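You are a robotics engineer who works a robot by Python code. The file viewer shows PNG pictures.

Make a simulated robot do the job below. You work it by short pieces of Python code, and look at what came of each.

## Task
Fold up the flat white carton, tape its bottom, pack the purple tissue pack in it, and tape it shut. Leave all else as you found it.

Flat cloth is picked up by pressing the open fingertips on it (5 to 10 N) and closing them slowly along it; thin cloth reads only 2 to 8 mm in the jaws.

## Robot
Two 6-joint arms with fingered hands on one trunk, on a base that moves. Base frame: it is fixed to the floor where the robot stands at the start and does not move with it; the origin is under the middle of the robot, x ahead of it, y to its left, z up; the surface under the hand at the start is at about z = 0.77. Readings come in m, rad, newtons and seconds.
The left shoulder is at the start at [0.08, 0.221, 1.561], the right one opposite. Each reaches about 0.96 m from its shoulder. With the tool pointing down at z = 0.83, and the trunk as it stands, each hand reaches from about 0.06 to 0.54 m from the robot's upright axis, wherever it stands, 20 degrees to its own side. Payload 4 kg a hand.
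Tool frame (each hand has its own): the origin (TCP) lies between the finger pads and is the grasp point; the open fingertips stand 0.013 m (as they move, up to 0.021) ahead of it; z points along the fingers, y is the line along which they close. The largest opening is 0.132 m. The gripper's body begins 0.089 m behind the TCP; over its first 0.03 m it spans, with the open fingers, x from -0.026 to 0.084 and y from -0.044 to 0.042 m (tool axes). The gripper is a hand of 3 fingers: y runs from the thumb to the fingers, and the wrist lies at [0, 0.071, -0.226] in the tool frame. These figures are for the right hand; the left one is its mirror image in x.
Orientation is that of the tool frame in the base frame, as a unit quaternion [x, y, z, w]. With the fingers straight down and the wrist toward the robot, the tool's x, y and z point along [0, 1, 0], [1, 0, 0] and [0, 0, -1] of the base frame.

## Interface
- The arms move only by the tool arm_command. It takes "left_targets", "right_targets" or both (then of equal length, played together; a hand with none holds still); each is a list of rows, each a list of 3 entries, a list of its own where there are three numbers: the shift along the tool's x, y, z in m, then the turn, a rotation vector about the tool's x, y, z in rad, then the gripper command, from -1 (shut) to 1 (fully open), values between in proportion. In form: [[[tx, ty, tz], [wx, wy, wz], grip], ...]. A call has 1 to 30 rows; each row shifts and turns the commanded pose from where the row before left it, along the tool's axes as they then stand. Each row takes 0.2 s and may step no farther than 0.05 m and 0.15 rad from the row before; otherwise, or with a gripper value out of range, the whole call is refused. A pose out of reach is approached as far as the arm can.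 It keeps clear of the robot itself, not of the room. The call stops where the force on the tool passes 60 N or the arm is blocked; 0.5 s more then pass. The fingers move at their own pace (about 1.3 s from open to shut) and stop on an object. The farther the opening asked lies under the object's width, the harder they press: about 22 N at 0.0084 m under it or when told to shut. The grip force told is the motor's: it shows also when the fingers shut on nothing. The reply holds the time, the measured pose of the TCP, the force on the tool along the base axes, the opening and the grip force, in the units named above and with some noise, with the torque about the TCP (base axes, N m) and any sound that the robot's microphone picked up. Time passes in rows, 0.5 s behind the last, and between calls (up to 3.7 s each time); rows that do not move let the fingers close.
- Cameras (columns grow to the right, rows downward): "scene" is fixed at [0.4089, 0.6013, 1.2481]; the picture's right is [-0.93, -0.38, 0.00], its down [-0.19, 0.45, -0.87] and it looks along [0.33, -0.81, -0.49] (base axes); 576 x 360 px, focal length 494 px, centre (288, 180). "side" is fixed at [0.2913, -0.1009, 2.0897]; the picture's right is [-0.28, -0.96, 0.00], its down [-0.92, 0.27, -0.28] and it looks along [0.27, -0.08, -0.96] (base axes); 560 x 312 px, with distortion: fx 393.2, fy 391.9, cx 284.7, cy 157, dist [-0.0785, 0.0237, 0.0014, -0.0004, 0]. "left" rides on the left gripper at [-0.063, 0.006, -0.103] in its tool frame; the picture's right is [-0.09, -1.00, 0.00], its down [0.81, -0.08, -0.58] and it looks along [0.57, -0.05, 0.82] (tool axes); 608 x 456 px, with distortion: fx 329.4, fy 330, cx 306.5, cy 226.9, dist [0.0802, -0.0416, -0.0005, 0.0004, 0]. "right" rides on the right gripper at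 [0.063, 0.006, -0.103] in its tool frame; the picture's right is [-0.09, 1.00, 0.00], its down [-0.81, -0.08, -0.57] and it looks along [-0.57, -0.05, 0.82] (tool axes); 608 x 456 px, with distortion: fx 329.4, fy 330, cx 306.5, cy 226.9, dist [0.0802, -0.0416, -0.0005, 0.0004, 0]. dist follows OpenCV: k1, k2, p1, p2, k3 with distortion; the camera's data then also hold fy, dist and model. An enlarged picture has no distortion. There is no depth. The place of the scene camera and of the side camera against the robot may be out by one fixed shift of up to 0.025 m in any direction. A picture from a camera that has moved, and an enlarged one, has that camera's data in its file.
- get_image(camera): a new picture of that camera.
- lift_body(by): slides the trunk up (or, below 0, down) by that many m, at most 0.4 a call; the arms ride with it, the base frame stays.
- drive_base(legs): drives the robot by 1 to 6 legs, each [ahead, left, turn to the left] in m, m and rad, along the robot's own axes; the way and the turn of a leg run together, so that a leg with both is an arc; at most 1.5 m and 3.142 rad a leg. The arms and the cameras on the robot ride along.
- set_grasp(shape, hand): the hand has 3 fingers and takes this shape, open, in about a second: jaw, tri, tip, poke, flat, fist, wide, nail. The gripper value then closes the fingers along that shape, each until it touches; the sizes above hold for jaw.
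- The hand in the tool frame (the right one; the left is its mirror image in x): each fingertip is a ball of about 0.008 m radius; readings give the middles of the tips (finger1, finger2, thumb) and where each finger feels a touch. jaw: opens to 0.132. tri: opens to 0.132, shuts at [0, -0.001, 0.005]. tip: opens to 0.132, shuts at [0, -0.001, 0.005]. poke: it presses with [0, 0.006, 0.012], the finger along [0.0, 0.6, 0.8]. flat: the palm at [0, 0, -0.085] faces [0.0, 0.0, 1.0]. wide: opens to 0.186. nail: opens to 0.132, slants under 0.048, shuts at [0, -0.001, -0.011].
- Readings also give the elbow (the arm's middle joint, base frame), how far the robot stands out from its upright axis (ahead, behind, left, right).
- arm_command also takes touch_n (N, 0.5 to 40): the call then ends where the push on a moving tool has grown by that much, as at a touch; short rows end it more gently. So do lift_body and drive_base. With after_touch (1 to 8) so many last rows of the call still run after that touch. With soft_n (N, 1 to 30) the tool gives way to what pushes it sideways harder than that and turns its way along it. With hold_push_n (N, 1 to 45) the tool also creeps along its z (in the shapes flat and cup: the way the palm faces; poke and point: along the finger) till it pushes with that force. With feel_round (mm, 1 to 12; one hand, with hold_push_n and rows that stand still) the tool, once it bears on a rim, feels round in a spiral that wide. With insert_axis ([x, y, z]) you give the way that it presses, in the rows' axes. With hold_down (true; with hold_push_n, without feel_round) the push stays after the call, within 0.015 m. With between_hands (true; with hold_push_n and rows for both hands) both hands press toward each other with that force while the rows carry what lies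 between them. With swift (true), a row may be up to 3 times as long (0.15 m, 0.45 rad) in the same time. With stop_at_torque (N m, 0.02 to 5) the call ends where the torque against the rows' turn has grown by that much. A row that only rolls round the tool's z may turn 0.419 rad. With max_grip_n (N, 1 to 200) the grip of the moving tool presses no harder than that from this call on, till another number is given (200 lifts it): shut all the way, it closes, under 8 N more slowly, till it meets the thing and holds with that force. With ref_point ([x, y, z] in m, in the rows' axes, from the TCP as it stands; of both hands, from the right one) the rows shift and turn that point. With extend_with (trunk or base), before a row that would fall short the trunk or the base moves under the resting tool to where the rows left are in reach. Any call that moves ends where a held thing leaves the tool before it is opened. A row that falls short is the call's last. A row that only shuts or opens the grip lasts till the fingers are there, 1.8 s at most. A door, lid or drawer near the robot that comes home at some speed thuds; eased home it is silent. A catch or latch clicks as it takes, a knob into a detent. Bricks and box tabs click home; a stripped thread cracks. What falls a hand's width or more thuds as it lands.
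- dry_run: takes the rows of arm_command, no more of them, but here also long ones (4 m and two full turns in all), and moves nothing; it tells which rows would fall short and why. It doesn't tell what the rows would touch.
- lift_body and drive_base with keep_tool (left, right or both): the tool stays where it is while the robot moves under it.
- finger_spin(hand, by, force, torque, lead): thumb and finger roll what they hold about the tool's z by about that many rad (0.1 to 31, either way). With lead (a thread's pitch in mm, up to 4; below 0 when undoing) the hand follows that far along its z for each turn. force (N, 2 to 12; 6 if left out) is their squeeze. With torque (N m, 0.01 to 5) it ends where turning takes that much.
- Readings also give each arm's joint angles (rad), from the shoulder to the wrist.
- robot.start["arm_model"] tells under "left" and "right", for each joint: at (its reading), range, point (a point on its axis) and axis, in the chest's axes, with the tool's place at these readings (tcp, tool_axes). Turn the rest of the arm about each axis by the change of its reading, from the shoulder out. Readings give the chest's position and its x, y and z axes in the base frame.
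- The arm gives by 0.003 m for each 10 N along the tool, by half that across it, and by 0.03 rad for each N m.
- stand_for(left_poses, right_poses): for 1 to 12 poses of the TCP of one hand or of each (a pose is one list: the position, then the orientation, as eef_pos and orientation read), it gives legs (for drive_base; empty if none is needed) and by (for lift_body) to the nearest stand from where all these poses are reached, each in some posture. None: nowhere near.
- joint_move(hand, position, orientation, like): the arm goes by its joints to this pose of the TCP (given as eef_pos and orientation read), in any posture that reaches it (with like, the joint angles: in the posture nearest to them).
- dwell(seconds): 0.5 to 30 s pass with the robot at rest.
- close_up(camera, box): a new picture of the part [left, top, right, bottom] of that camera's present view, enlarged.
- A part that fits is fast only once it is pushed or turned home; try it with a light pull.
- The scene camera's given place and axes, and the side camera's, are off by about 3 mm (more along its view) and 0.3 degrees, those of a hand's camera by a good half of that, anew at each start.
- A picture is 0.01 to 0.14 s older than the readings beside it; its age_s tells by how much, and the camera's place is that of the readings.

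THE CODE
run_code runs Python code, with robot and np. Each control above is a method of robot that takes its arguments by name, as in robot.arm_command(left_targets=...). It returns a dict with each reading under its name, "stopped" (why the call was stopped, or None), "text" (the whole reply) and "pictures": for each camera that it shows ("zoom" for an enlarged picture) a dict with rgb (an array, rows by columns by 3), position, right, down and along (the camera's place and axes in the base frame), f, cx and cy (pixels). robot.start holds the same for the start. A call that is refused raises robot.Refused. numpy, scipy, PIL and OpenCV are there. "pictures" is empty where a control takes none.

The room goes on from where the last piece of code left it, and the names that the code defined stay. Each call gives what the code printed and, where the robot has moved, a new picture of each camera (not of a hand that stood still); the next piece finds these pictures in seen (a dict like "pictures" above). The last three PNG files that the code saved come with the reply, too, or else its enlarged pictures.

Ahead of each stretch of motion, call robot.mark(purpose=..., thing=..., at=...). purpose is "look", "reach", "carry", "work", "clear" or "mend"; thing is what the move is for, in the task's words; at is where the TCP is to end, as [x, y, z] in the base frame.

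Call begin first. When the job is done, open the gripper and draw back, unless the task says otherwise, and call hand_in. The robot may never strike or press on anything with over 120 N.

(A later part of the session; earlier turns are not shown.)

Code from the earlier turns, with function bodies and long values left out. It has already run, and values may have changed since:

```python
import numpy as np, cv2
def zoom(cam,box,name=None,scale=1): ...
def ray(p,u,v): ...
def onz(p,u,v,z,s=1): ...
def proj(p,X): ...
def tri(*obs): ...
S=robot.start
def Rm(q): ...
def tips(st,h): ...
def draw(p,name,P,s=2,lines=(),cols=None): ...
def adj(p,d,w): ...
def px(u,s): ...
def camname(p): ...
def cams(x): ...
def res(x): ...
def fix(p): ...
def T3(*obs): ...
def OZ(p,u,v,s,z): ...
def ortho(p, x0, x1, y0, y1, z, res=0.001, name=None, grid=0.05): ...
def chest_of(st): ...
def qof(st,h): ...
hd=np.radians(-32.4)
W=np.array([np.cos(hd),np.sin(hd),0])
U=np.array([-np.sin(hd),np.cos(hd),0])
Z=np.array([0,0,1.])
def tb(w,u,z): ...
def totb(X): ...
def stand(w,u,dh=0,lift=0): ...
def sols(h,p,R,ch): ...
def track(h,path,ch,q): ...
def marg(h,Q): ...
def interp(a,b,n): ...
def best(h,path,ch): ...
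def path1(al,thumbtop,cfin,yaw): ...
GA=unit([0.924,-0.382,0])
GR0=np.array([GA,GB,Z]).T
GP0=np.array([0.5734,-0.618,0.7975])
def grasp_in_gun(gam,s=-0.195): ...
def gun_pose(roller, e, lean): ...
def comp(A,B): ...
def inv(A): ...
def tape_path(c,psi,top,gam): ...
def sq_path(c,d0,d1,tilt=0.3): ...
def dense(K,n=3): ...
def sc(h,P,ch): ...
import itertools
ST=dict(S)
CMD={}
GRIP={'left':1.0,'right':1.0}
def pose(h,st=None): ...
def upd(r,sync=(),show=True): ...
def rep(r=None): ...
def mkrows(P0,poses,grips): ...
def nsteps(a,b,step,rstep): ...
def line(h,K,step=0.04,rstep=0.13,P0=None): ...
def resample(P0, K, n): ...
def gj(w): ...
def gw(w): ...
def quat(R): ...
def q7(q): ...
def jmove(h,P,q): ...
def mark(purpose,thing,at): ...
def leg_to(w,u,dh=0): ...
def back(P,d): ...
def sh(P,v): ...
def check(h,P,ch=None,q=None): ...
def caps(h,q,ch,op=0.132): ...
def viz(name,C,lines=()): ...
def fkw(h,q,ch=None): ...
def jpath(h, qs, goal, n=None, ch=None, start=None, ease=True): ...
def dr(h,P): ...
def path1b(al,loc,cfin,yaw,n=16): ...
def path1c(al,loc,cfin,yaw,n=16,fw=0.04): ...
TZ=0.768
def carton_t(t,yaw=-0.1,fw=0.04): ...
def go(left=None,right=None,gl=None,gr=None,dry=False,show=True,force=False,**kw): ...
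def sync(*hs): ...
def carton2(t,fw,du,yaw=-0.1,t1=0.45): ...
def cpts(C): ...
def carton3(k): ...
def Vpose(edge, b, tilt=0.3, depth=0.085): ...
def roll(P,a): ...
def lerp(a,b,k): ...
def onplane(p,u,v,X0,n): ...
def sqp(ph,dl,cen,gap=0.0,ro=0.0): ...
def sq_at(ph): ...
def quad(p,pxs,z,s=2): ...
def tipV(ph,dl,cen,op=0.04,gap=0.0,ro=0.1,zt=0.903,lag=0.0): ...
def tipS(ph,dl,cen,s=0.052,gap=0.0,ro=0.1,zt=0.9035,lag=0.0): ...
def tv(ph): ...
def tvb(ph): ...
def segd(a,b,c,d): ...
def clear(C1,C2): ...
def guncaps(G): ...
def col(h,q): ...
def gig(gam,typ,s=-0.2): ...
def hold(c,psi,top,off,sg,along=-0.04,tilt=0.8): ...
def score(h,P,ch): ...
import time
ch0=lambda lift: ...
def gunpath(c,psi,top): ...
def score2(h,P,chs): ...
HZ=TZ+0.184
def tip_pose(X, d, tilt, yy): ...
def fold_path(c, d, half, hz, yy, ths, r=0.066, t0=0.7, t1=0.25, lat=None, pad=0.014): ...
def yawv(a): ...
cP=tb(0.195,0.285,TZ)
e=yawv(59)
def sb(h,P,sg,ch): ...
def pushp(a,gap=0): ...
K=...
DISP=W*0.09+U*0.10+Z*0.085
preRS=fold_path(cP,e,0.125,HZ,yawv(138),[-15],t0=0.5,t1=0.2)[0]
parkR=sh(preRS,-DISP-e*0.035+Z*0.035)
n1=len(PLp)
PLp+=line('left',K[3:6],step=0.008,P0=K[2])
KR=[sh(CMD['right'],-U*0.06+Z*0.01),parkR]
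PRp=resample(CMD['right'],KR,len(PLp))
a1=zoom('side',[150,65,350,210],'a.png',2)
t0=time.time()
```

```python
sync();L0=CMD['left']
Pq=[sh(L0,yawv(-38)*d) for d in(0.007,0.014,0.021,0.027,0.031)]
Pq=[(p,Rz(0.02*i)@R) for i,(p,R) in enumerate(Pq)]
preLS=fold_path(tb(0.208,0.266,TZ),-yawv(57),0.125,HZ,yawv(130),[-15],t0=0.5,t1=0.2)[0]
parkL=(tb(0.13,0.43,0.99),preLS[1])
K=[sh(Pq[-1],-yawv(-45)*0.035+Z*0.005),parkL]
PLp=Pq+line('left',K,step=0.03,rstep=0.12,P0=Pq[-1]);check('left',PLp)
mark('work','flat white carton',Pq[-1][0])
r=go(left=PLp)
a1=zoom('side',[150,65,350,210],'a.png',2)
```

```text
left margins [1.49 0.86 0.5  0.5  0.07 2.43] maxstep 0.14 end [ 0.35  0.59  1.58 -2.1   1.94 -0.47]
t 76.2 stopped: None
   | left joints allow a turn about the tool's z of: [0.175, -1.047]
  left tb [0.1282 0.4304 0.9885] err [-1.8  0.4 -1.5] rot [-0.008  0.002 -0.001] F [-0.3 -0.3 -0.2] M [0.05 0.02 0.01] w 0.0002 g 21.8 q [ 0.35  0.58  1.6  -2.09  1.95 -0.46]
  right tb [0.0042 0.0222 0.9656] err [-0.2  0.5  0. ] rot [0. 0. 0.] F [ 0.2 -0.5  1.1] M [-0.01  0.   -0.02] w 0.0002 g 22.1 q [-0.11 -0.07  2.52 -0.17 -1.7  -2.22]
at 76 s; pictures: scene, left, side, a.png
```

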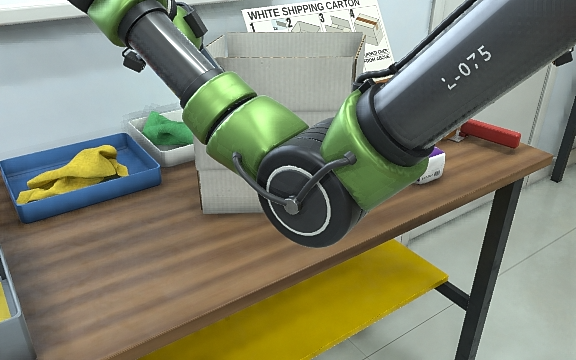

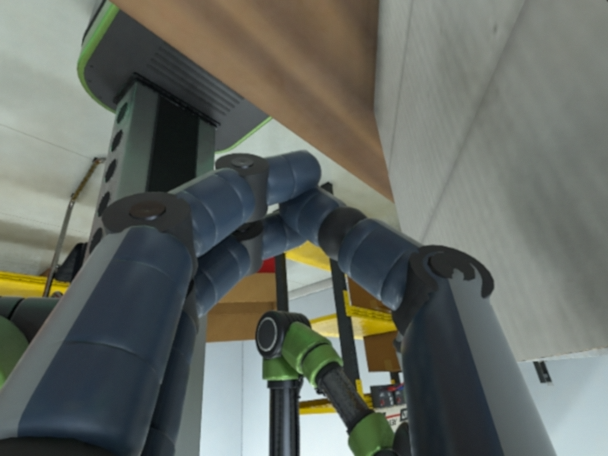

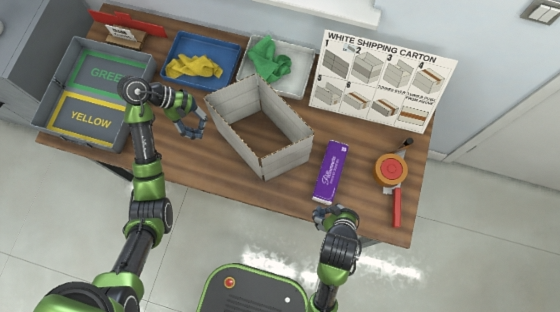

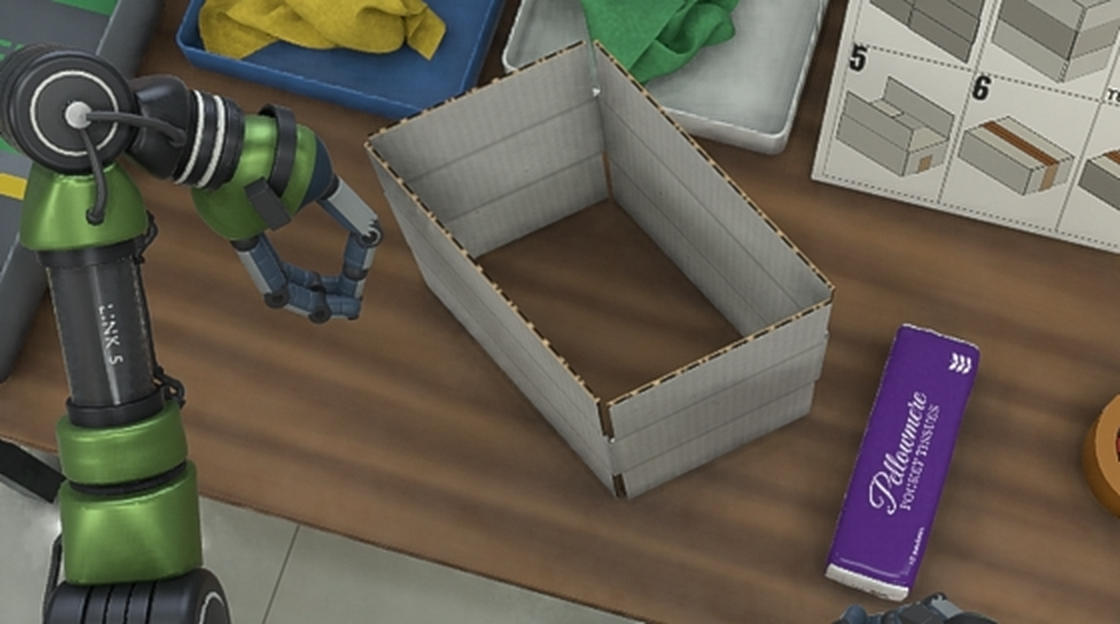

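```python
quad(a1,[(366,141),(604,404),(834,292),(591,40)],1.036)
mark('reach','flat white carton',preLS[0])
r=upd(robot.lift_body(by=0.105),sync=('left','right'),show=False)
r=upd(robot.drive_base(legs=[leg_to(-0.365,0.26)]),sync=('left','right'))
print(totb([*ST['robot x, y, heading'][:2],0]),ST['robot x, y, heading'][2]-hd,ST['chest position'])
a1=zoom('side',[180,65,340,200],'a.png',2)
```

```text
corners [[0.225, 0.441], [0.09, 0.229], [0.206, 0.104], [0.341, 0.315]] L 0.251 W 0.171 phi 75.4 psi 57.5 centre [0.215 0.272 1.036]
t 80.3 stopped: None
  left tb [0.2147 0.5226 1.0931] err [0. 0. 0.] rot [0. 0. 0.] F [ 0.  -0.2 -0.1] M [-0.01 -0.02 -0.02] w 0.0002 g 22.2 q [ 0.35  0.58  1.6  -2.09  1.95 -0.46]
  right tb [0.0864 0.1141 1.0703] err [0. 0. 0.] rot [0. 0. 0.] F [-0.1 -0.2 -0.1] M [ 0.01  0.01 -0.03] w 0.0002 g 21.5 q [-0.11 -0.07  2.52 -0.17 -1.7  -2.22]
[-0.3641  0.2628  0.    ] -0.0005133223538371645 [0.2292, 0.1622, 1.4119]
at 80 s; pictures: scene, right, left, side, a.png
```

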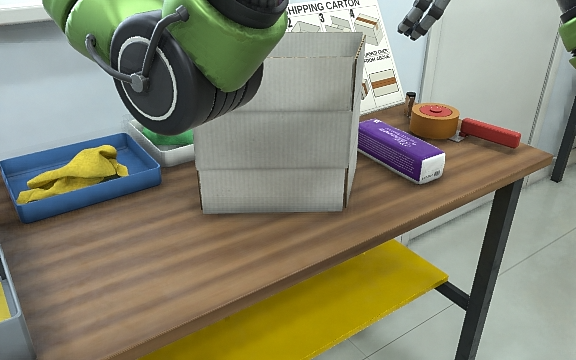

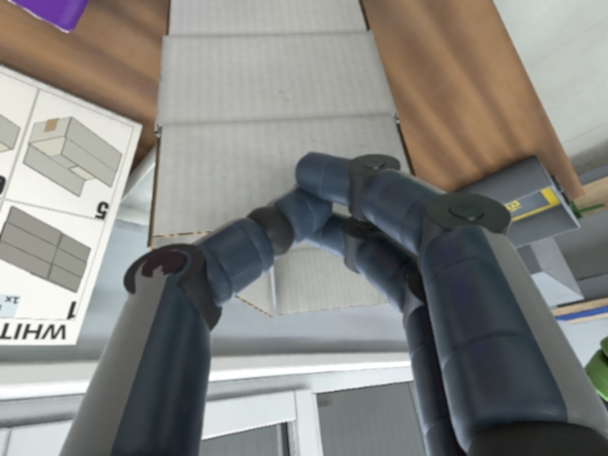

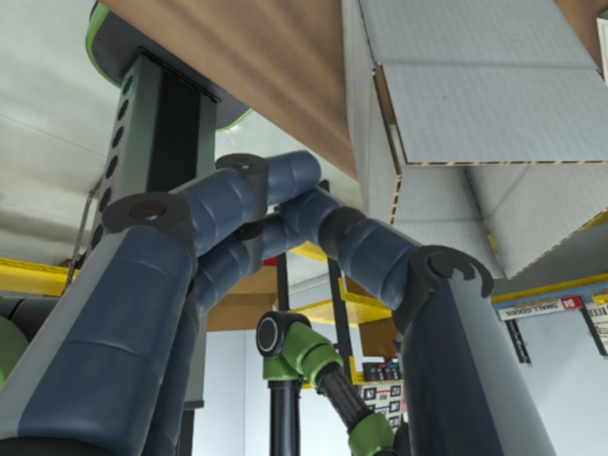

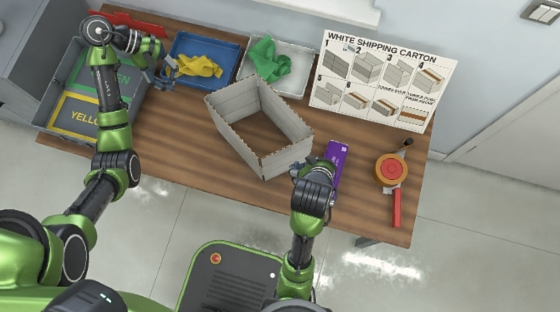

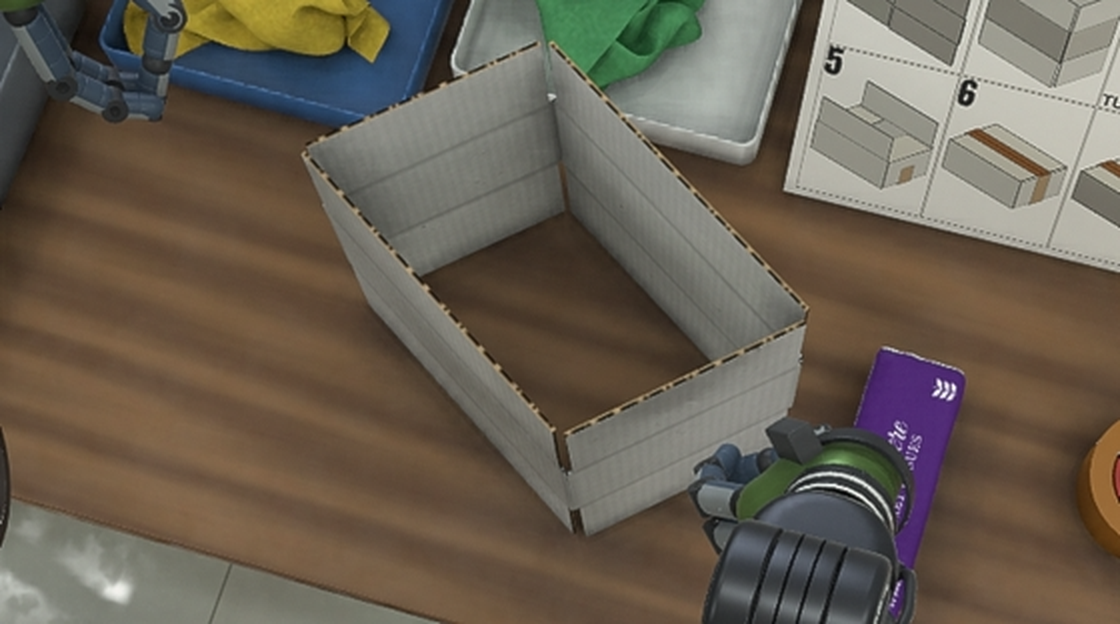

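```python
print(ST['left_fingertips'],ST['right_fingertips'])
TIPS=np.array([[0.012,0.003,0.005],[-0.012,0.003,0.005],[0,-0.003,0.004]])
def fold_pose(c,d,half,hz,yy,th,r=0.064,t0=0.5,t1=0.2,lat=0,gap=0.0):
    a=np.radians(th);u=d*np.sin(a)+Z*np.cos(a);n=-d*np.cos(a)+Z*np.sin(a);k=np.clip(th/100,0,1)
    tl=t0+(t1-t0)*k;R=zy(d*np.sin(tl)-Z*np.cos(tl),yy);T=TIPS@R.T;i=np.argmin(T@n)
    X=np.r_[c[:2],hz]-d*half+u*r+lat;m=T.mean(0)
    return X+n*(0.0095+gap-(T[i]-m)@n)-m,R
cB=tb(0.215,0.272,TZ);psiB=57.5;e=yawv(psiB);f=yawv(psiB+90);HZ=TZ+0.184
def FL(th,lat=0,gap=0): return fold_pose(cB,-e,0.1255,HZ,yawv(132),th,lat=f*lat,gap=gap)
def FR(th,lat=0,gap=0): return fold_pose(cB,e,0.1255,HZ,yawv(140),th,lat=-f*lat,gap=gap)
sync()
KL=[sh(FL(0,0.055,0.04),Z*0.03),FL(0,0.055,0.026)];KR=[sh(FR(0,0.055,0.045),Z*0.02),FR(0,0.055,0.026)]
PLp=resample(CMD['left'],KL,6)+[FL(0,0.055,g) for g in(0.018,0.011,0.005,0.001,-0.001)]
PRp=resample(CMD['right'],KR,6)+[FR(0,0.055,g) for g in(0.018,0.011,0.005,0.001,-0.001)]
ths=[8,18,30,42,54,66,78,90,100,108,114]
PL2=[FL(0,0.04,0.004),FL(0,0.015,0.004),FL(0,0,0.002)]+[FL(t) for t in ths];PR2=[FR(0,0.04,0.004),FR(0,0.015,0.004),FR(0,0,0.002)]+[FR(t) for t in ths]
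QL=check('left',PLp+PL2);QR=check('right',PRp+PR2);ch=chest_of(ST)
print(min(clear(caps('left',a,ch,0),caps('right',b,ch,0)) for a,b in zip(QL,QR)))
def boxlines(c,psi,z0,z1,L=0.251,Wd=0.169):
    e=yawv(psi);f=yawv(psi+90);P=[np.r_[c[:2],0]+e*a*L/2+f*b*Wd/2 for a,b in((1,1),(-1,1),(-1,-1),(1,-1),(1,1))]
    return [[p+Z*z for p in P] for z in(z0,z1)]+[[p+Z*z0,p+Z*z1] for p in P[:4]]
viz('a.png',[caps('left',QL[10],ch,0),caps('right',QR[10],ch,0),caps('left',QL[-1],ch,0),caps('right',QR[-1],ch,0)],boxlines(cB,psiB,TZ,1.036))
print(go(left=PLp+PL2,right=PRp+PR2,dry=True)['stopped'])
```

```text
[[-0.0122, 0.0007, 0.004], [0.0127, 0.0027, 0.003], [-0.0003, -0.0009, 0.0009]] [[0.0123, 0.0041, 0.0024], [-0.0122, 0.0024, 0.0035], [0.0007, 0.0002, 0.0008]]
left margins [1.55 1.51 0.84 0.31 0.11 2.43] maxstep 0.09 end [-0.13  0.4   1.52 -2.55  1.41 -0.57]
right margins [1.42 1.11 0.11 2.34 0.35 0.69] maxstep 0.06 end [-0.45  0.2   1.82 -0.53 -1.55 -2.05]
0.07752125131049828
every row is in reach
left fingertips at the last pose, as now bent (base frame): [[0.789, -0.106, 0.939], [0.766, -0.11, 0.945], [0.778, -0.111, 0.945]]
right fingertips at the last pose, as now bent (base frame): [[0.657, -0.163, 0.94], [0.68, -0.158, 0.944], [0.669, -0.163, 0.945]]
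None
at 80 s; pictures: scene, side, a.png
```

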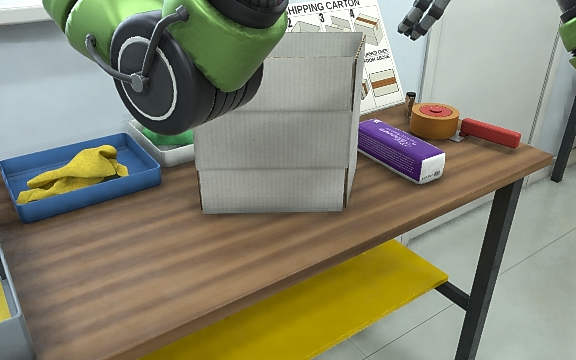

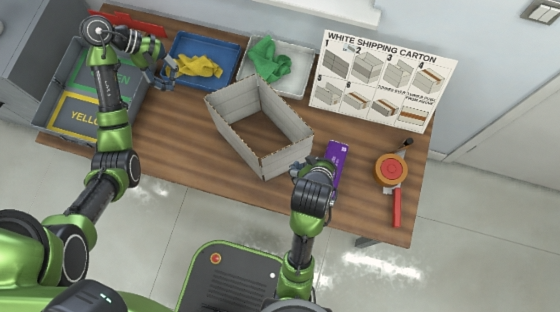

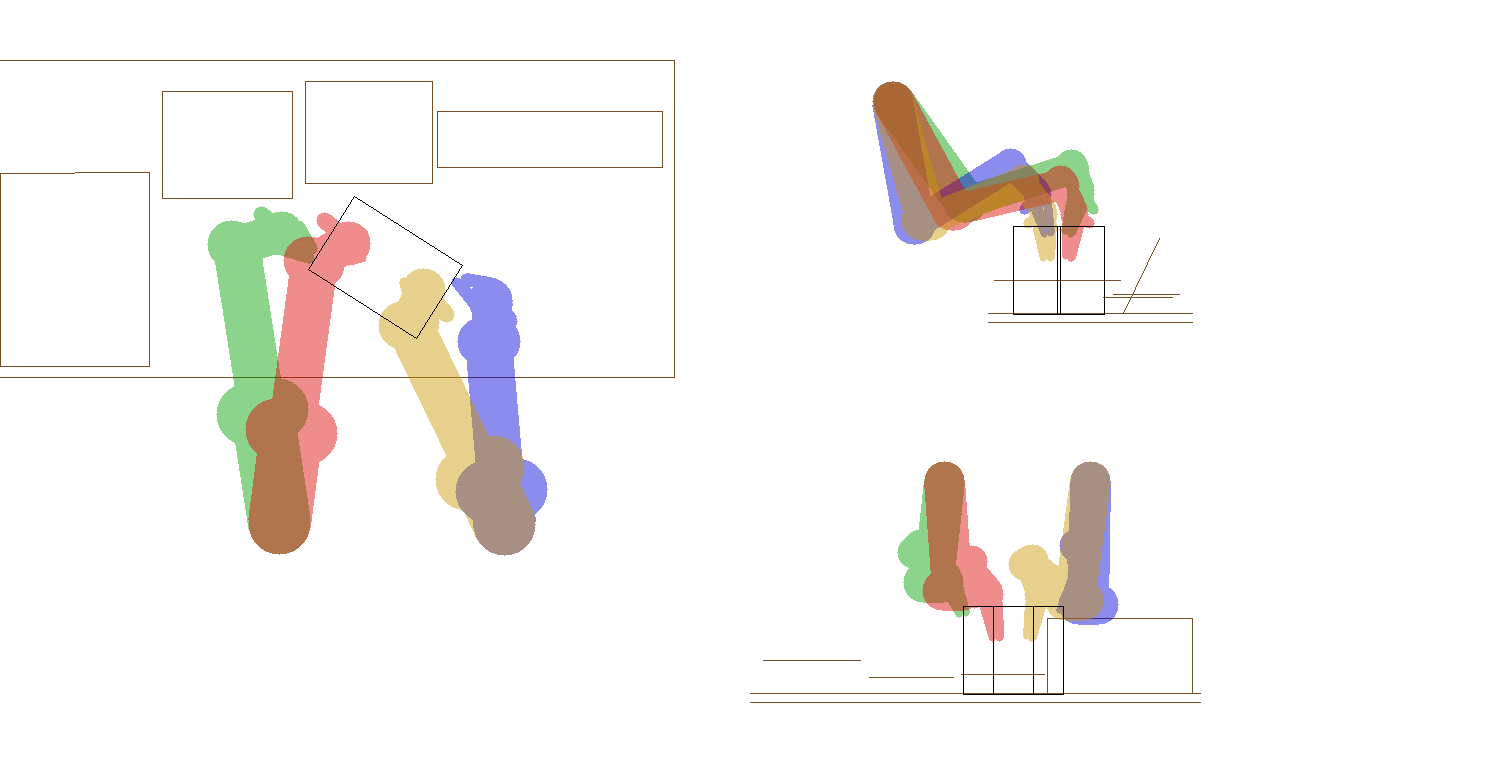

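```python
mark('work','flat white carton',PLp[-1][0])
r=go(left=PLp,right=PRp)
a1=zoom('side',[180,65,340,200],'a.png',2)
```

```text
t 82.9 stopped: None
   | left joints allow a turn about the tool's z of: [0.698, -0.873]
   | right joints allow a turn about the tool's z of: [0.698, -0.698]
  left tb [0.2469 0.4256 1.0208] err [-1.   1.4  0.6] rot [ 0.    -0.001 -0.001] F [0.8 1.  0.6] M [0.01 0.03 0.  ] w 0.0002 g 21.9 q [ 0.16  0.51  1.49 -2.22  1.7  -0.51]
  right tb [0.1841 0.1183 1.0207] err [0.9 0.5 0.7] rot [-0.002  0.004  0.001] F [ 0.2 -0.5  0.5] M [ 0.02 -0.03 -0.01] w 0.0002 g 21.7 q [-0.09  0.07  2.17 -0.15 -1.47 -2.24]
at 83 s; pictures: scene, right, left, side, a.png
```

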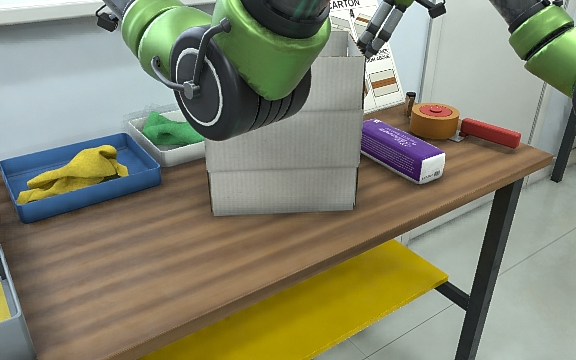

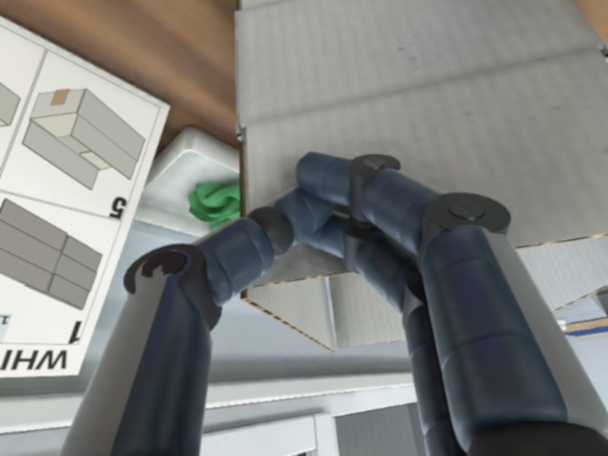

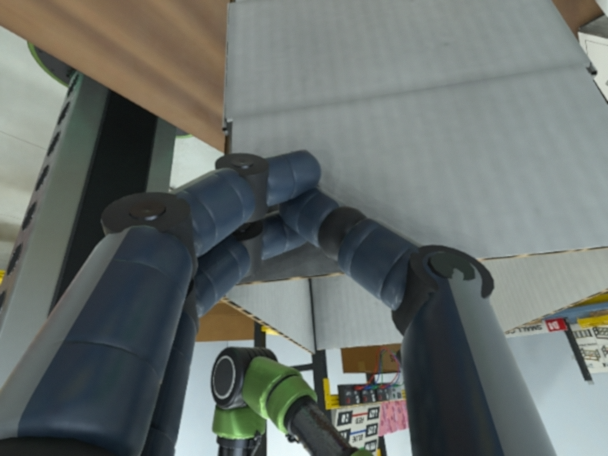

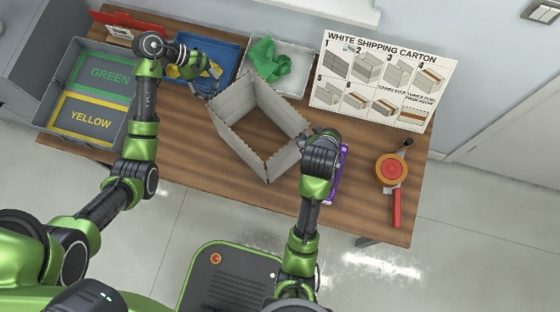

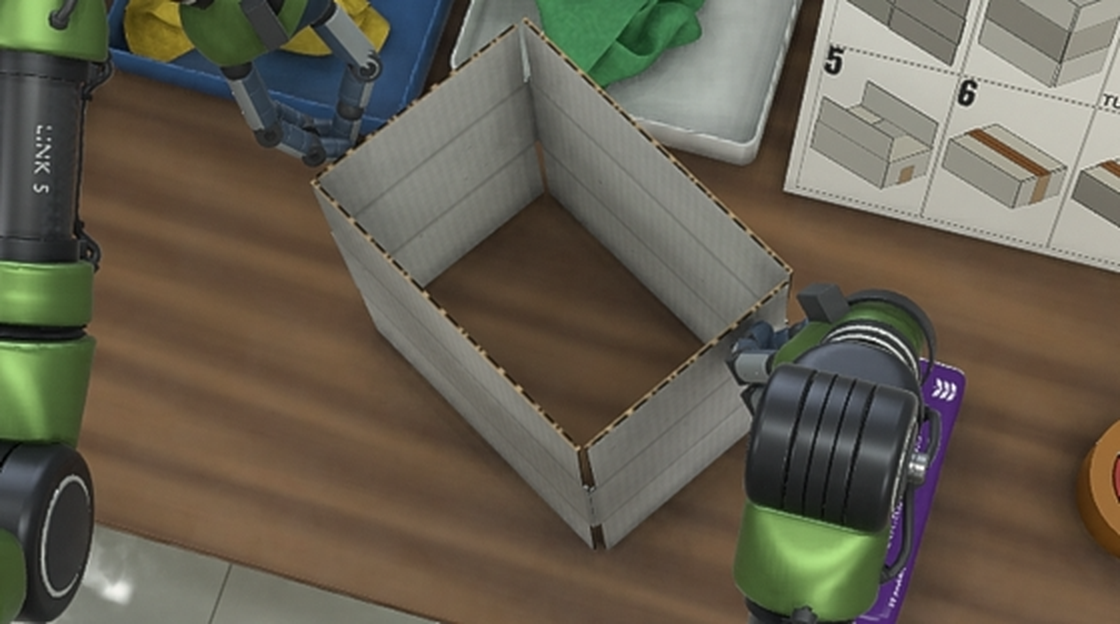

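```python
quad(a1,[(313,183),(584,452),(792,274),(523,19)],1.036)
for u,v in[(601,549),(380,331),(546,193)]: print(totb(OZ(a1,u,v,2,TZ)))
for u,v in[(590,489),(528,82)]: print(totb(OZ(a1,u,v,2,HZ)))
```

```text
corners [[0.205, 0.427], [0.082, 0.211], [0.228, 0.12], [0.352, 0.334]] L 0.248 W 0.172 phi 87.5 psi 60.2 centre [0.217 0.273 1.036]
[0.0817 0.2112 0.768 ]
[0.2004 0.4253 0.768 ]
[0.3466 0.3355 0.768 ]
[0.0809 0.2111 0.952 ]
[0.3491 0.3363 0.952 ]
at 83 s; pictures: none, as the robot has not moved
```

```python
cB=tb(0.215,0.273,TZ);psiB=59.3;e=yawv(psiB);f=yawv(psiB+90)
ths=[8,18,30,42,54,66,78,90,100,108,114]
PL2=[FL(0,0.05,0.003),FL(0,0.03,0.004),FL(0,0.008,0.002)]+[FL(t,0.008) for t in ths];PR2=[FR(0,0.05,0.003),FR(0,0.03,0.004),FR(0,0.008,0.002)]+[FR(t,0.008) for t in ths]
mark('work','flat white carton',PL2[-1][0])
r=go(left=PL2+PL2[-1:]*2,right=PR2+PR2[-1:]*2,touch_n=10)
a1=zoom('side',[180,65,340,200],'a.png',2)
```

```text
t 90.9 stopped: None
   | left_mean force: [-0.17, 0.74, 3.71]
   | right_mean force: [0.16, -0.45, 3.91]
   | left joints allow a turn about the tool's z of: [1.047, -0.349]
   | right joints allow a turn about the tool's z of: [0.698, -0.873]
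  left tb [0.2378 0.3304 0.9484] err [-2.2  1.5  2.5] rot [-0.002 -0.004 -0.006] F [ 0.  -0.4  3.1] M [ 0.04 -0.02  0.  ] w 0.0002 g 22.3 q [-0.12  0.36  1.6  -2.54  1.44 -0.57]
  right tb [0.1912 0.2179 0.9483] err [-0.1  2.3  2.8] rot [-0.001  0.001  0.002] F [-0.9  0.3  3.4] M [-0.02  0.06 -0.05] w 0.0002 g 21.8 q [-0.44  0.21  1.82 -0.52 -1.56 -2.06]
at 91 s; pictures: scene, right, left, side, a.png
```

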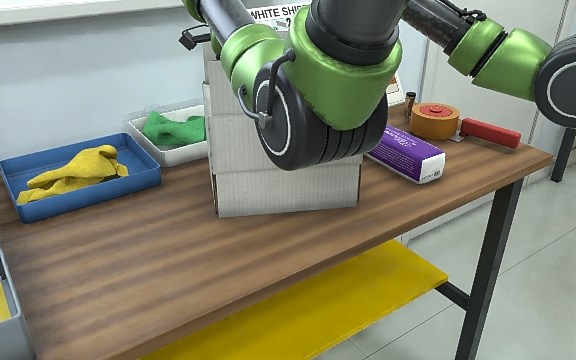

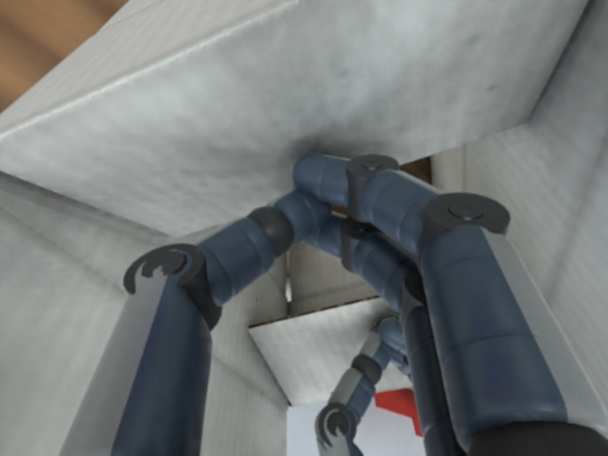

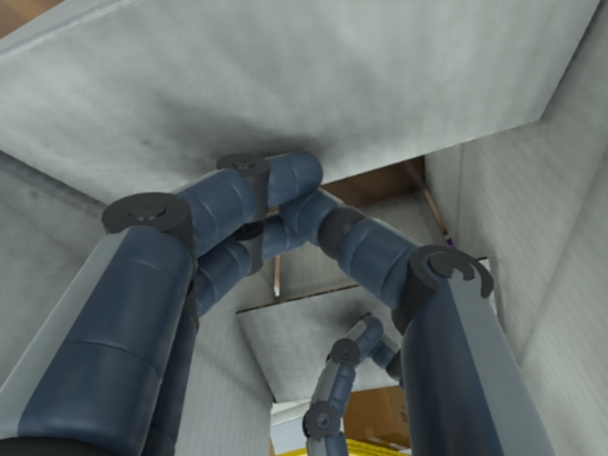

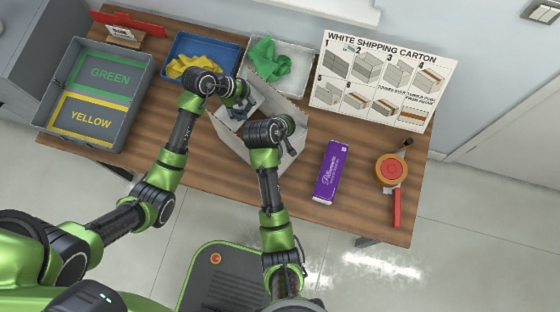

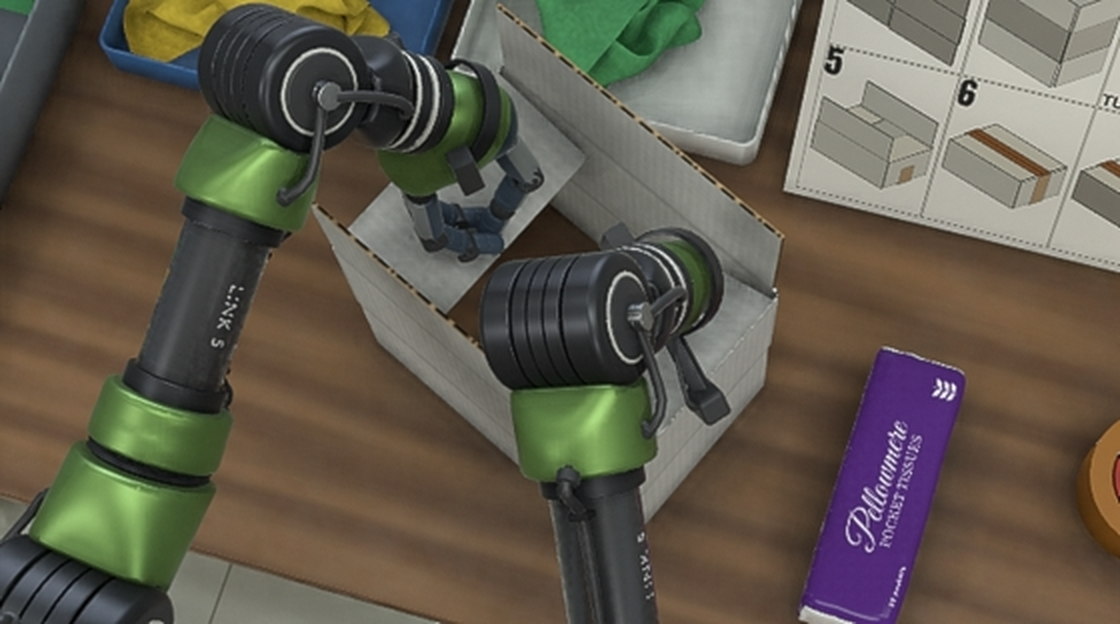

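```python
for n_,(u,v,z) in dict(Atop=(314,204,1.036),Ftop=(500,5,1.036),Btop=(784,237,1.036),Bh=(776,293,HZ),Fh=(502,72,HZ),Abot=(380,343,TZ),Bbot=(764,385,TZ)).items(): print(n_,totb(OZ(a1,u,v,2,z)))
a2=zoom('scene',[180,20,400,240],'b.png',2)
```

```text
Atop [0.1913 0.4219 1.036 ]
Ftop [0.3576 0.3513 1.036 ]
Btop [0.251 0.131 1.036]
Bh [0.2452 0.1299 0.952 ]
Fh [0.3515 0.356  0.952 ]
Abot [0.191  0.4221 0.768 ]
Bbot [0.2396 0.1274 0.768 ]
at 91 s; pictures: b.png
```

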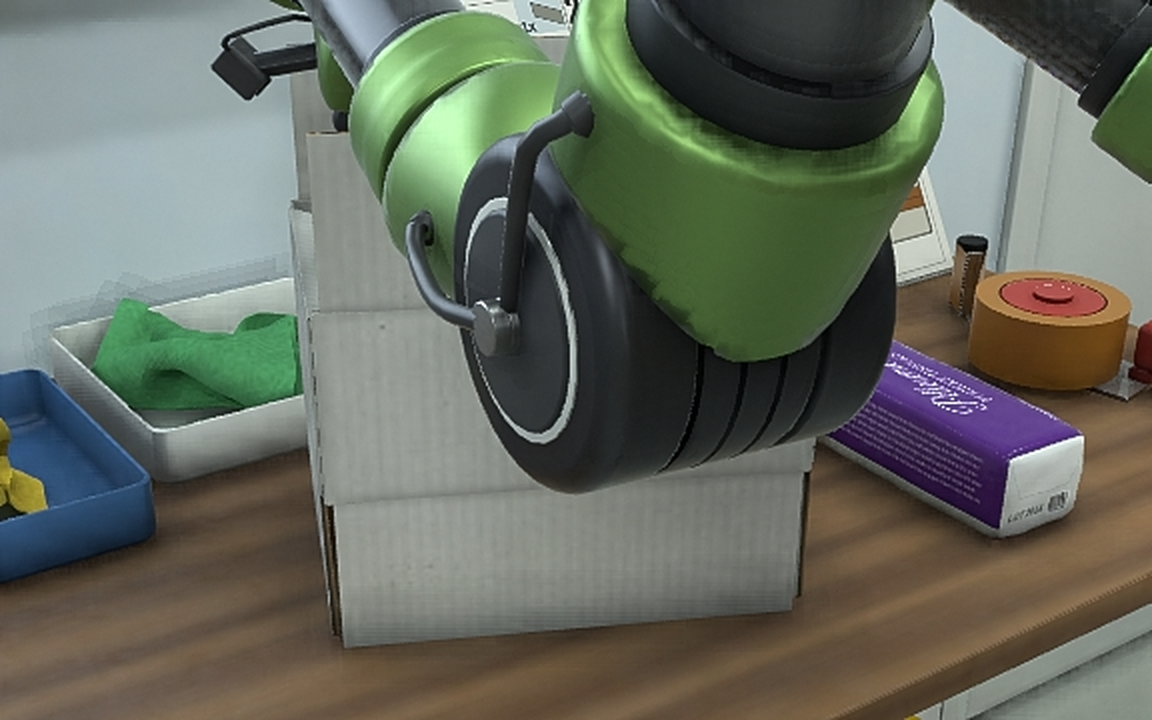

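```python
def toolray(p,u,v,P):
    o,d=ray(fix(p),u,v);return P[1].T@(o-P[0]),P[1].T@d
rs=[toolray(S['pictures']['scene'],195,62,pose('left',S)),toolray(a1,px(465,2),px(170,2),pose('left'))]
A=sum(np.eye(3)-np.outer(d,d) for o,d in rs);b=sum((np.eye(3)-np.outer(d,d))@o for o,d in rs);print('small box (left tool)',np.linalg.solve(A,b))
cB=tb(0.218,0.276,TZ);psiB=65.5;e=yawv(psiB);f=yawv(psiB+90)
GAM=1.28;PK=comp((GP0+Z*0.002,GR0),gig(GAM,1,-0.207));prePK=sh(PK,-GA*0.02+Z*0.11)
sync();ch=chest_of(ST)
# left: up and over to the straddle; right: up and on toward the gun
STR=lambda z,along=-0.02,tl=0.45:tip_pose(np.r_[cB[:2],z]+e*along,-e,tl,f)
KL=[sh(CMD['left'],Z*0.05),sh(CMD['left'],Z*0.115+e*0.0),STR(1.085,0.0)]
upR=sh(CMD['right'],Z*0.05);KR=[upR,sh(upR,Z*0.06-e*0.05)]
print(sols('right',*prePK,ch),sols('right',*PK,ch))
PLp=line('left',KL,step=0.025);check('left',PLp)
mid=lerp(KR[-1],prePK,0.5);print(totb(mid[0]),sols('right',*mid,ch))
PRp=line('right',KR+[mid,prePK],step=0.04);Q=check('right',PRp);print(len(PLp),len(PRp),[round(col('right',q),3) for q in Q[::3]]);print(dr('right',PRp+[PK]))
```

```text
small box (left tool) [ 0.0355 -0.0002 -0.1214]
[array([ 1.0619,  0.1243,  1.3516,  1.2961, -1.9241,  0.0037]), array([ 1.0616,  0.1246,  1.3513, -1.8454,  1.9238, -3.1378])] [array([ 1.018 ,  0.3048,  0.7516,  1.2032, -1.7494, -0.3947]), array([ 1.0178,  0.3053,  0.7507, -1.9384,  1.749 ,  2.7467])]
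left margins [1.7  1.54 0.76 0.23 0.33 2.47] maxstep 0.13 end [-0.17  0.48  1.81 -2.64  1.62  0.12]
[ 0.1438 -0.0247  0.9839] [array([ 0.1764, -0.3522,  2.2453,  0.4645, -0.6526,  2.2132]), array([ 0.1758, -0.3521,  2.2455, -2.6781,  0.6526, -0.9274])]
right margins [ 0.81  0.78  0.28  1.45  0.08 -3.28] maxstep 0.38 end [ 1.06  0.12  1.35  1.3  -1.92 -6.28]
9 26 [np.float64(0.215), np.float64(0.235), np.float64(0.201), np.float64(0.151), np.float64(0.084), np.float64(0.025), np.float64(0.032), np.float64(0.108), np.float64(0.215)]
right hand would fall short: row 12, 13, 14, 15, 16, 17, 18, 19, 20, 21, 22, 23, 24, 25, 26, 27 (row 12: joint 6 at its end (1 is at the shoulder); short by 0.02 m and 0.122 rad; another posture of the arm reaches the last pose; with extend_with the robot looks for a place from which the rows are in reach)
at 91 s; pictures: scene, side
```

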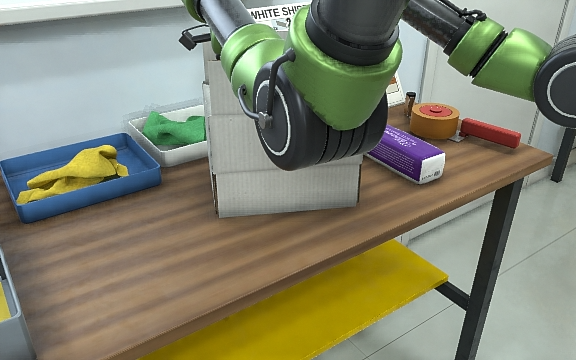

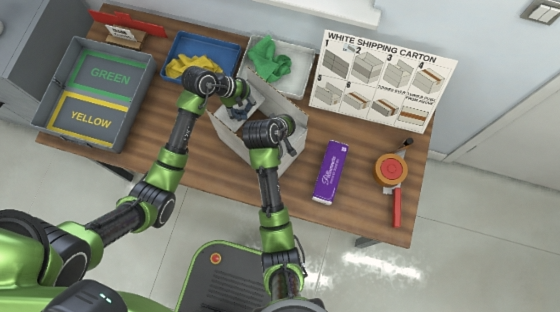

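```python
P1=line('right',[upR,sh(upR,Z*0.055-e*0.03)],step=0.03);q1=track('right',P1,ch,qof(ST,'right'))[-1]
qg=[q for q in sols('right',*prePK,ch) if q[4]<0][0]
qm=(q1+qg)/2+np.array([0.1,0.05,0.05,0,0.1,0])
P2=jpath('right',[q1,qm,qg],prePK,start=P1[-1]);PRp=P1+P2
Q=check('right',PRp);print(len(PRp));print(np.array([totb(p) for p,R in PRp])[::2].round(2))
QL=track('left',PLp+[PLp[-1]]*(len(PRp)-len(PLp)),ch,qof(ST,'left'))
print(min(clear(caps('left',a,ch,0),caps('right',b,ch,0.05)) for a,b in zip(QL,Q)))
viz('a.png',[caps('right',q,ch,0.04) for q in Q[3::4]]+[caps('left',QL[-1],ch,0.0)],boxlines(cB,psiB,TZ,1.036))
print(dr('right',PRp[:29]+[PK]))
```

```text
right margins [0.81 1.28 0.53 1.57 0.08 0.75] maxstep 0.09 end [ 1.06  0.12  1.35  1.3  -1.92  0.  ]
33
[[ 0.19  0.22  0.97]
 [ 0.19  0.21  1.02]
 [ 0.18  0.19  1.05]
 [ 0.2   0.16  1.04]
 [ 0.22  0.13  1.03]
 [ 0.24  0.1   1.03]
 [ 0.25  0.06  1.02]
 [ 0.26  0.02  1.02]
 [ 0.26 -0.01  1.02]
 [ 0.26 -0.05  1.01]
 [ 0.25 -0.09  1.  ]
 [ 0.24 -0.12  0.99]
 [ 0.22 -0.15  0.97]
 [ 0.2  -0.17  0.96]
 [ 0.17 -0.19  0.94]
 [ 0.15 -0.21  0.92]
 [ 0.12 -0.22  0.91]]
0.07303557335850602
every row is in reach
at 91 s; pictures: scene, side, a.png
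```

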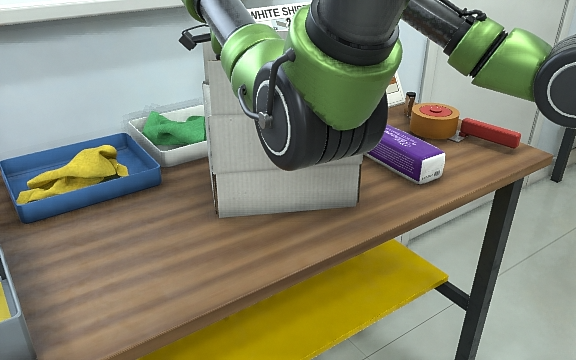

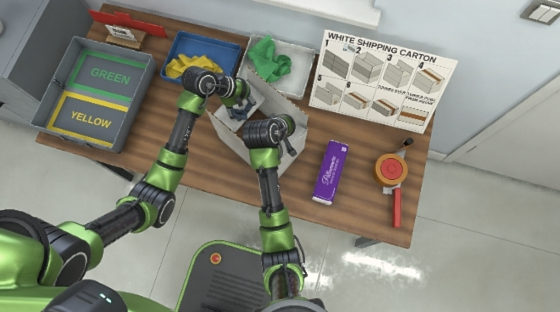

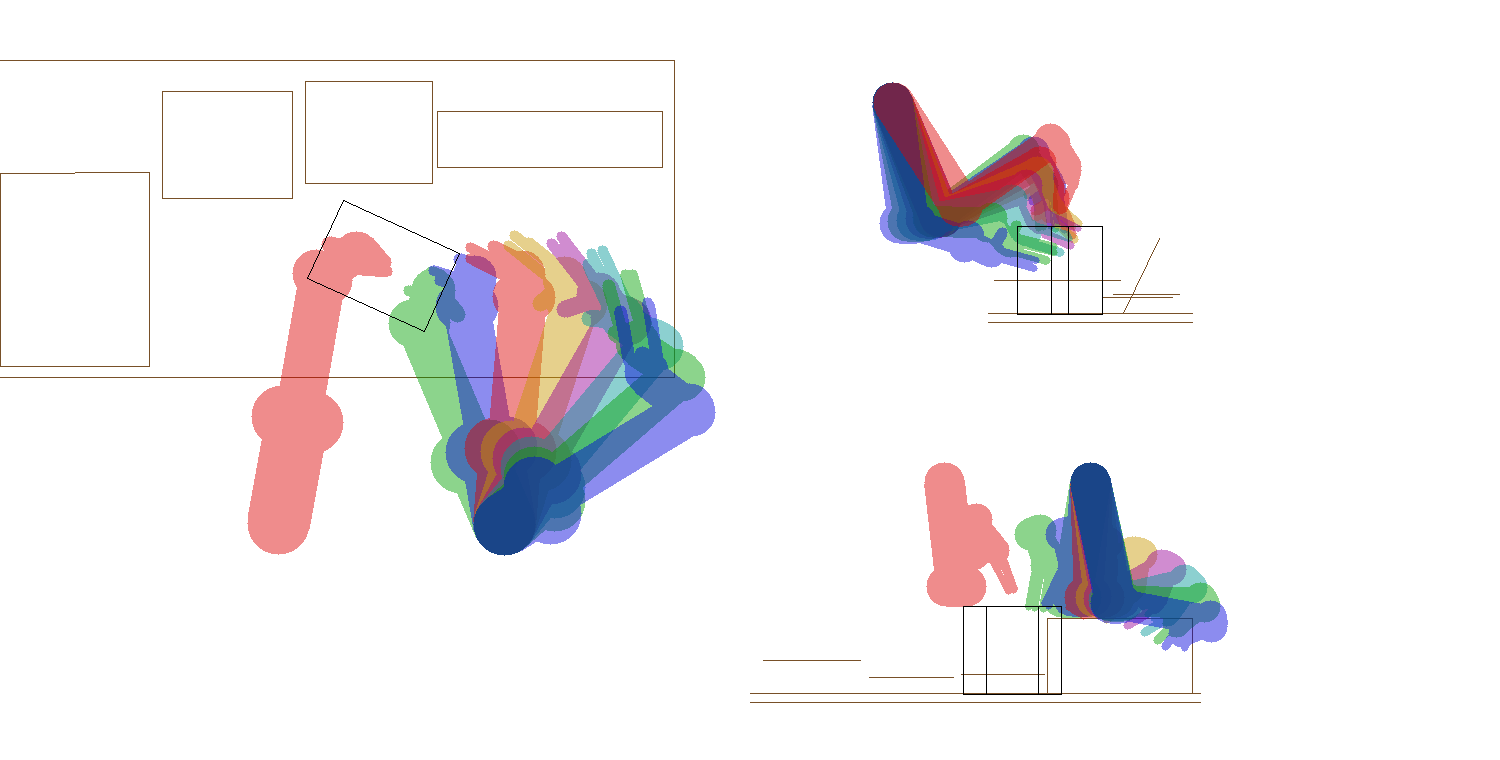

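```python
P1=line('right',[upR,sh(upR,Z*0.075-e*0.04),sh(upR,Z*0.085-e*0.13)],step=0.03)
PLp=line('left',KL,step=0.025)
mark('clear','flat white carton',P1[-1][0])
r=go(left=PLp,right=P1,gl=[-1]*5+[1]*(len(PLp)-5),gr=[-1]*5+[gw(0.05)]*(len(P1)-5))
a1=zoom('side',[180,65,340,200],'a.png',2)
```

```text
t 94.2 stopped: None
   | left joints allow a turn about the tool's z of: [1.396, -0.175]
   | right joints allow a turn about the tool's z of: [0.175, -0.698]
  left tb [0.2201 0.278  1.0863] err [ 1.2  0.  -3.2] rot [0.005 0.006 0.003] F [-0.2  0.6 -0.6] M [-0.   -0.01 -0.01] w 0.186 g 0.0 q [-0.17  0.47  1.82 -2.64  1.63  0.12]
  right tb [0.1379 0.0987 1.0816] err [ 0.5 -0.8 -1.7] rot [0.    0.003 0.   ] F [ 0.4 -0.4 -0.5] M [ 0.01 -0.02  0.01] w 0.05 g 0.1 q [-0.19  0.22  2.29 -0.41 -1.9  -2.45]
at 94 s; pictures: scene, right, left, side, a.png
```

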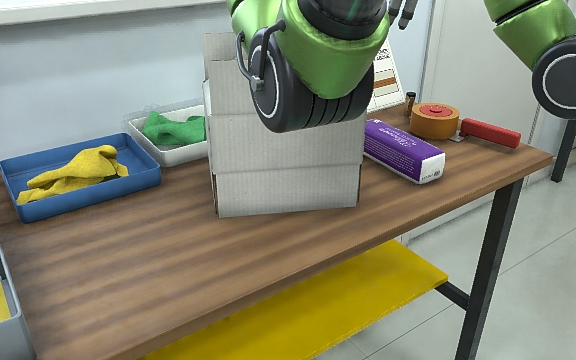

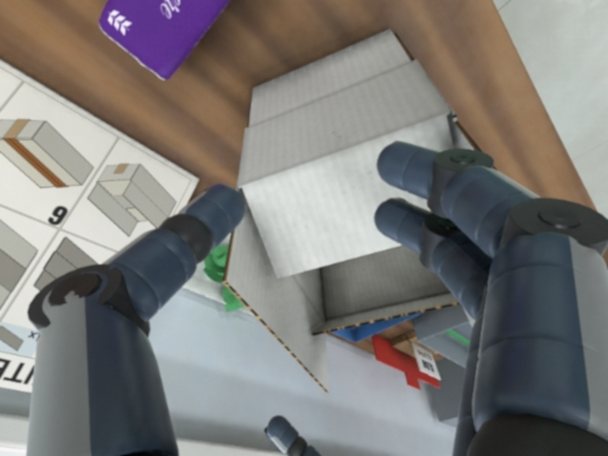

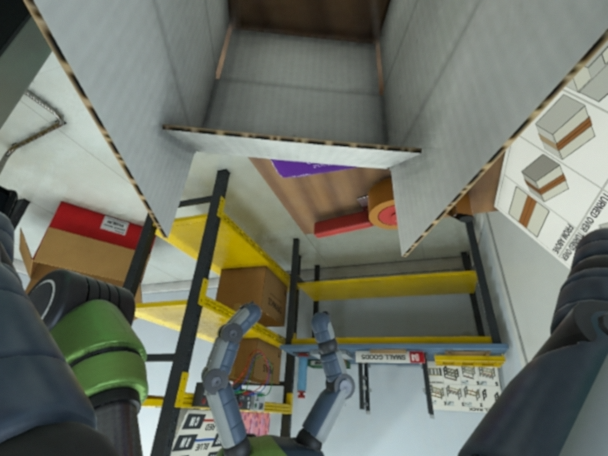

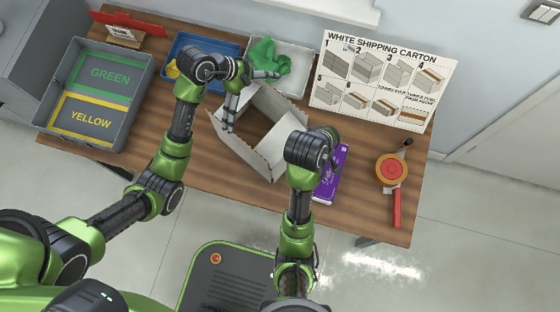

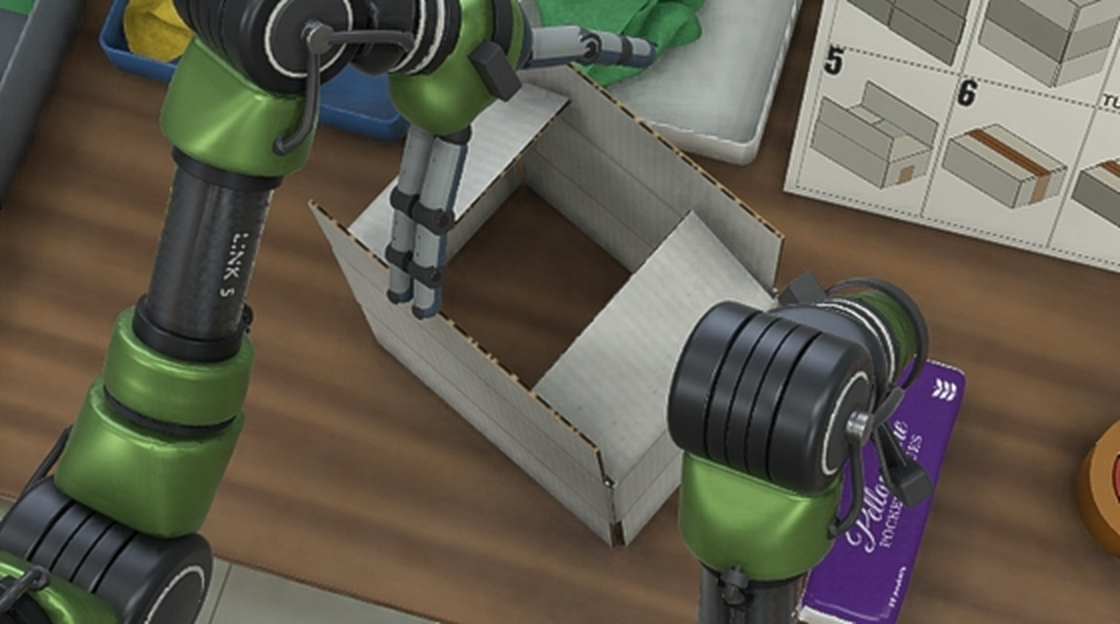

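```python
V2=dict(seen)
def bx(X): d=np.asarray(X)-cB;return np.array([d@e,d@f,X[2]])
pl=V2['left'];pr=V2['right']
X,er=T3((a1,693,210,2),(pl,420,151,1),(pr,279,277,1));print('short tip',bx(X),er)
X,er=T3((a1,783,237,2),(pl,403,256,1),(pr,224,286,1));print('B top',bx(X),er);zt=X[2]
X,er=T3((a1,598,451,2),(pl,163,238,1));print('N top',bx(X),er)
X,er=T3((a1,776,293,2),(pr,240,188,1));print('B hinge',bx(X),er)
X,er=T3((a1,611,484,2),(pr,452,114,1));print('N hinge',bx(X),er)
for u,v in[(310,202),(573,65)]: print(bx(OZ(a1,u,v,2,zt)))
print([bx(t) for t in tips(ST,'left')])
```

```text
short tip [-0.053  -0.0764  0.9983] [0.0031 0.0012 0.0019]
B top [-0.1191 -0.0847  1.0438] [0.0021 0.0021 0.0008]
N top [-0.1216  0.0944  1.0436] [0.0026 0.0026]
B hinge [-0.1201 -0.0845  0.9467] [0.0025 0.0025]
N hinge [-0.1261  0.0883  0.9559] [0.0016 0.0016]
[0.121  0.087  1.0438]
[ 0.0584 -0.0913  1.0438]
[array([0.0186, 0.1016, 1.0927]), array([-0.0033,  0.1005,  1.103 ]), array([ 0.0101, -0.1045,  1.0986])]
at 94 s; pictures: none, as the robot has not moved
```

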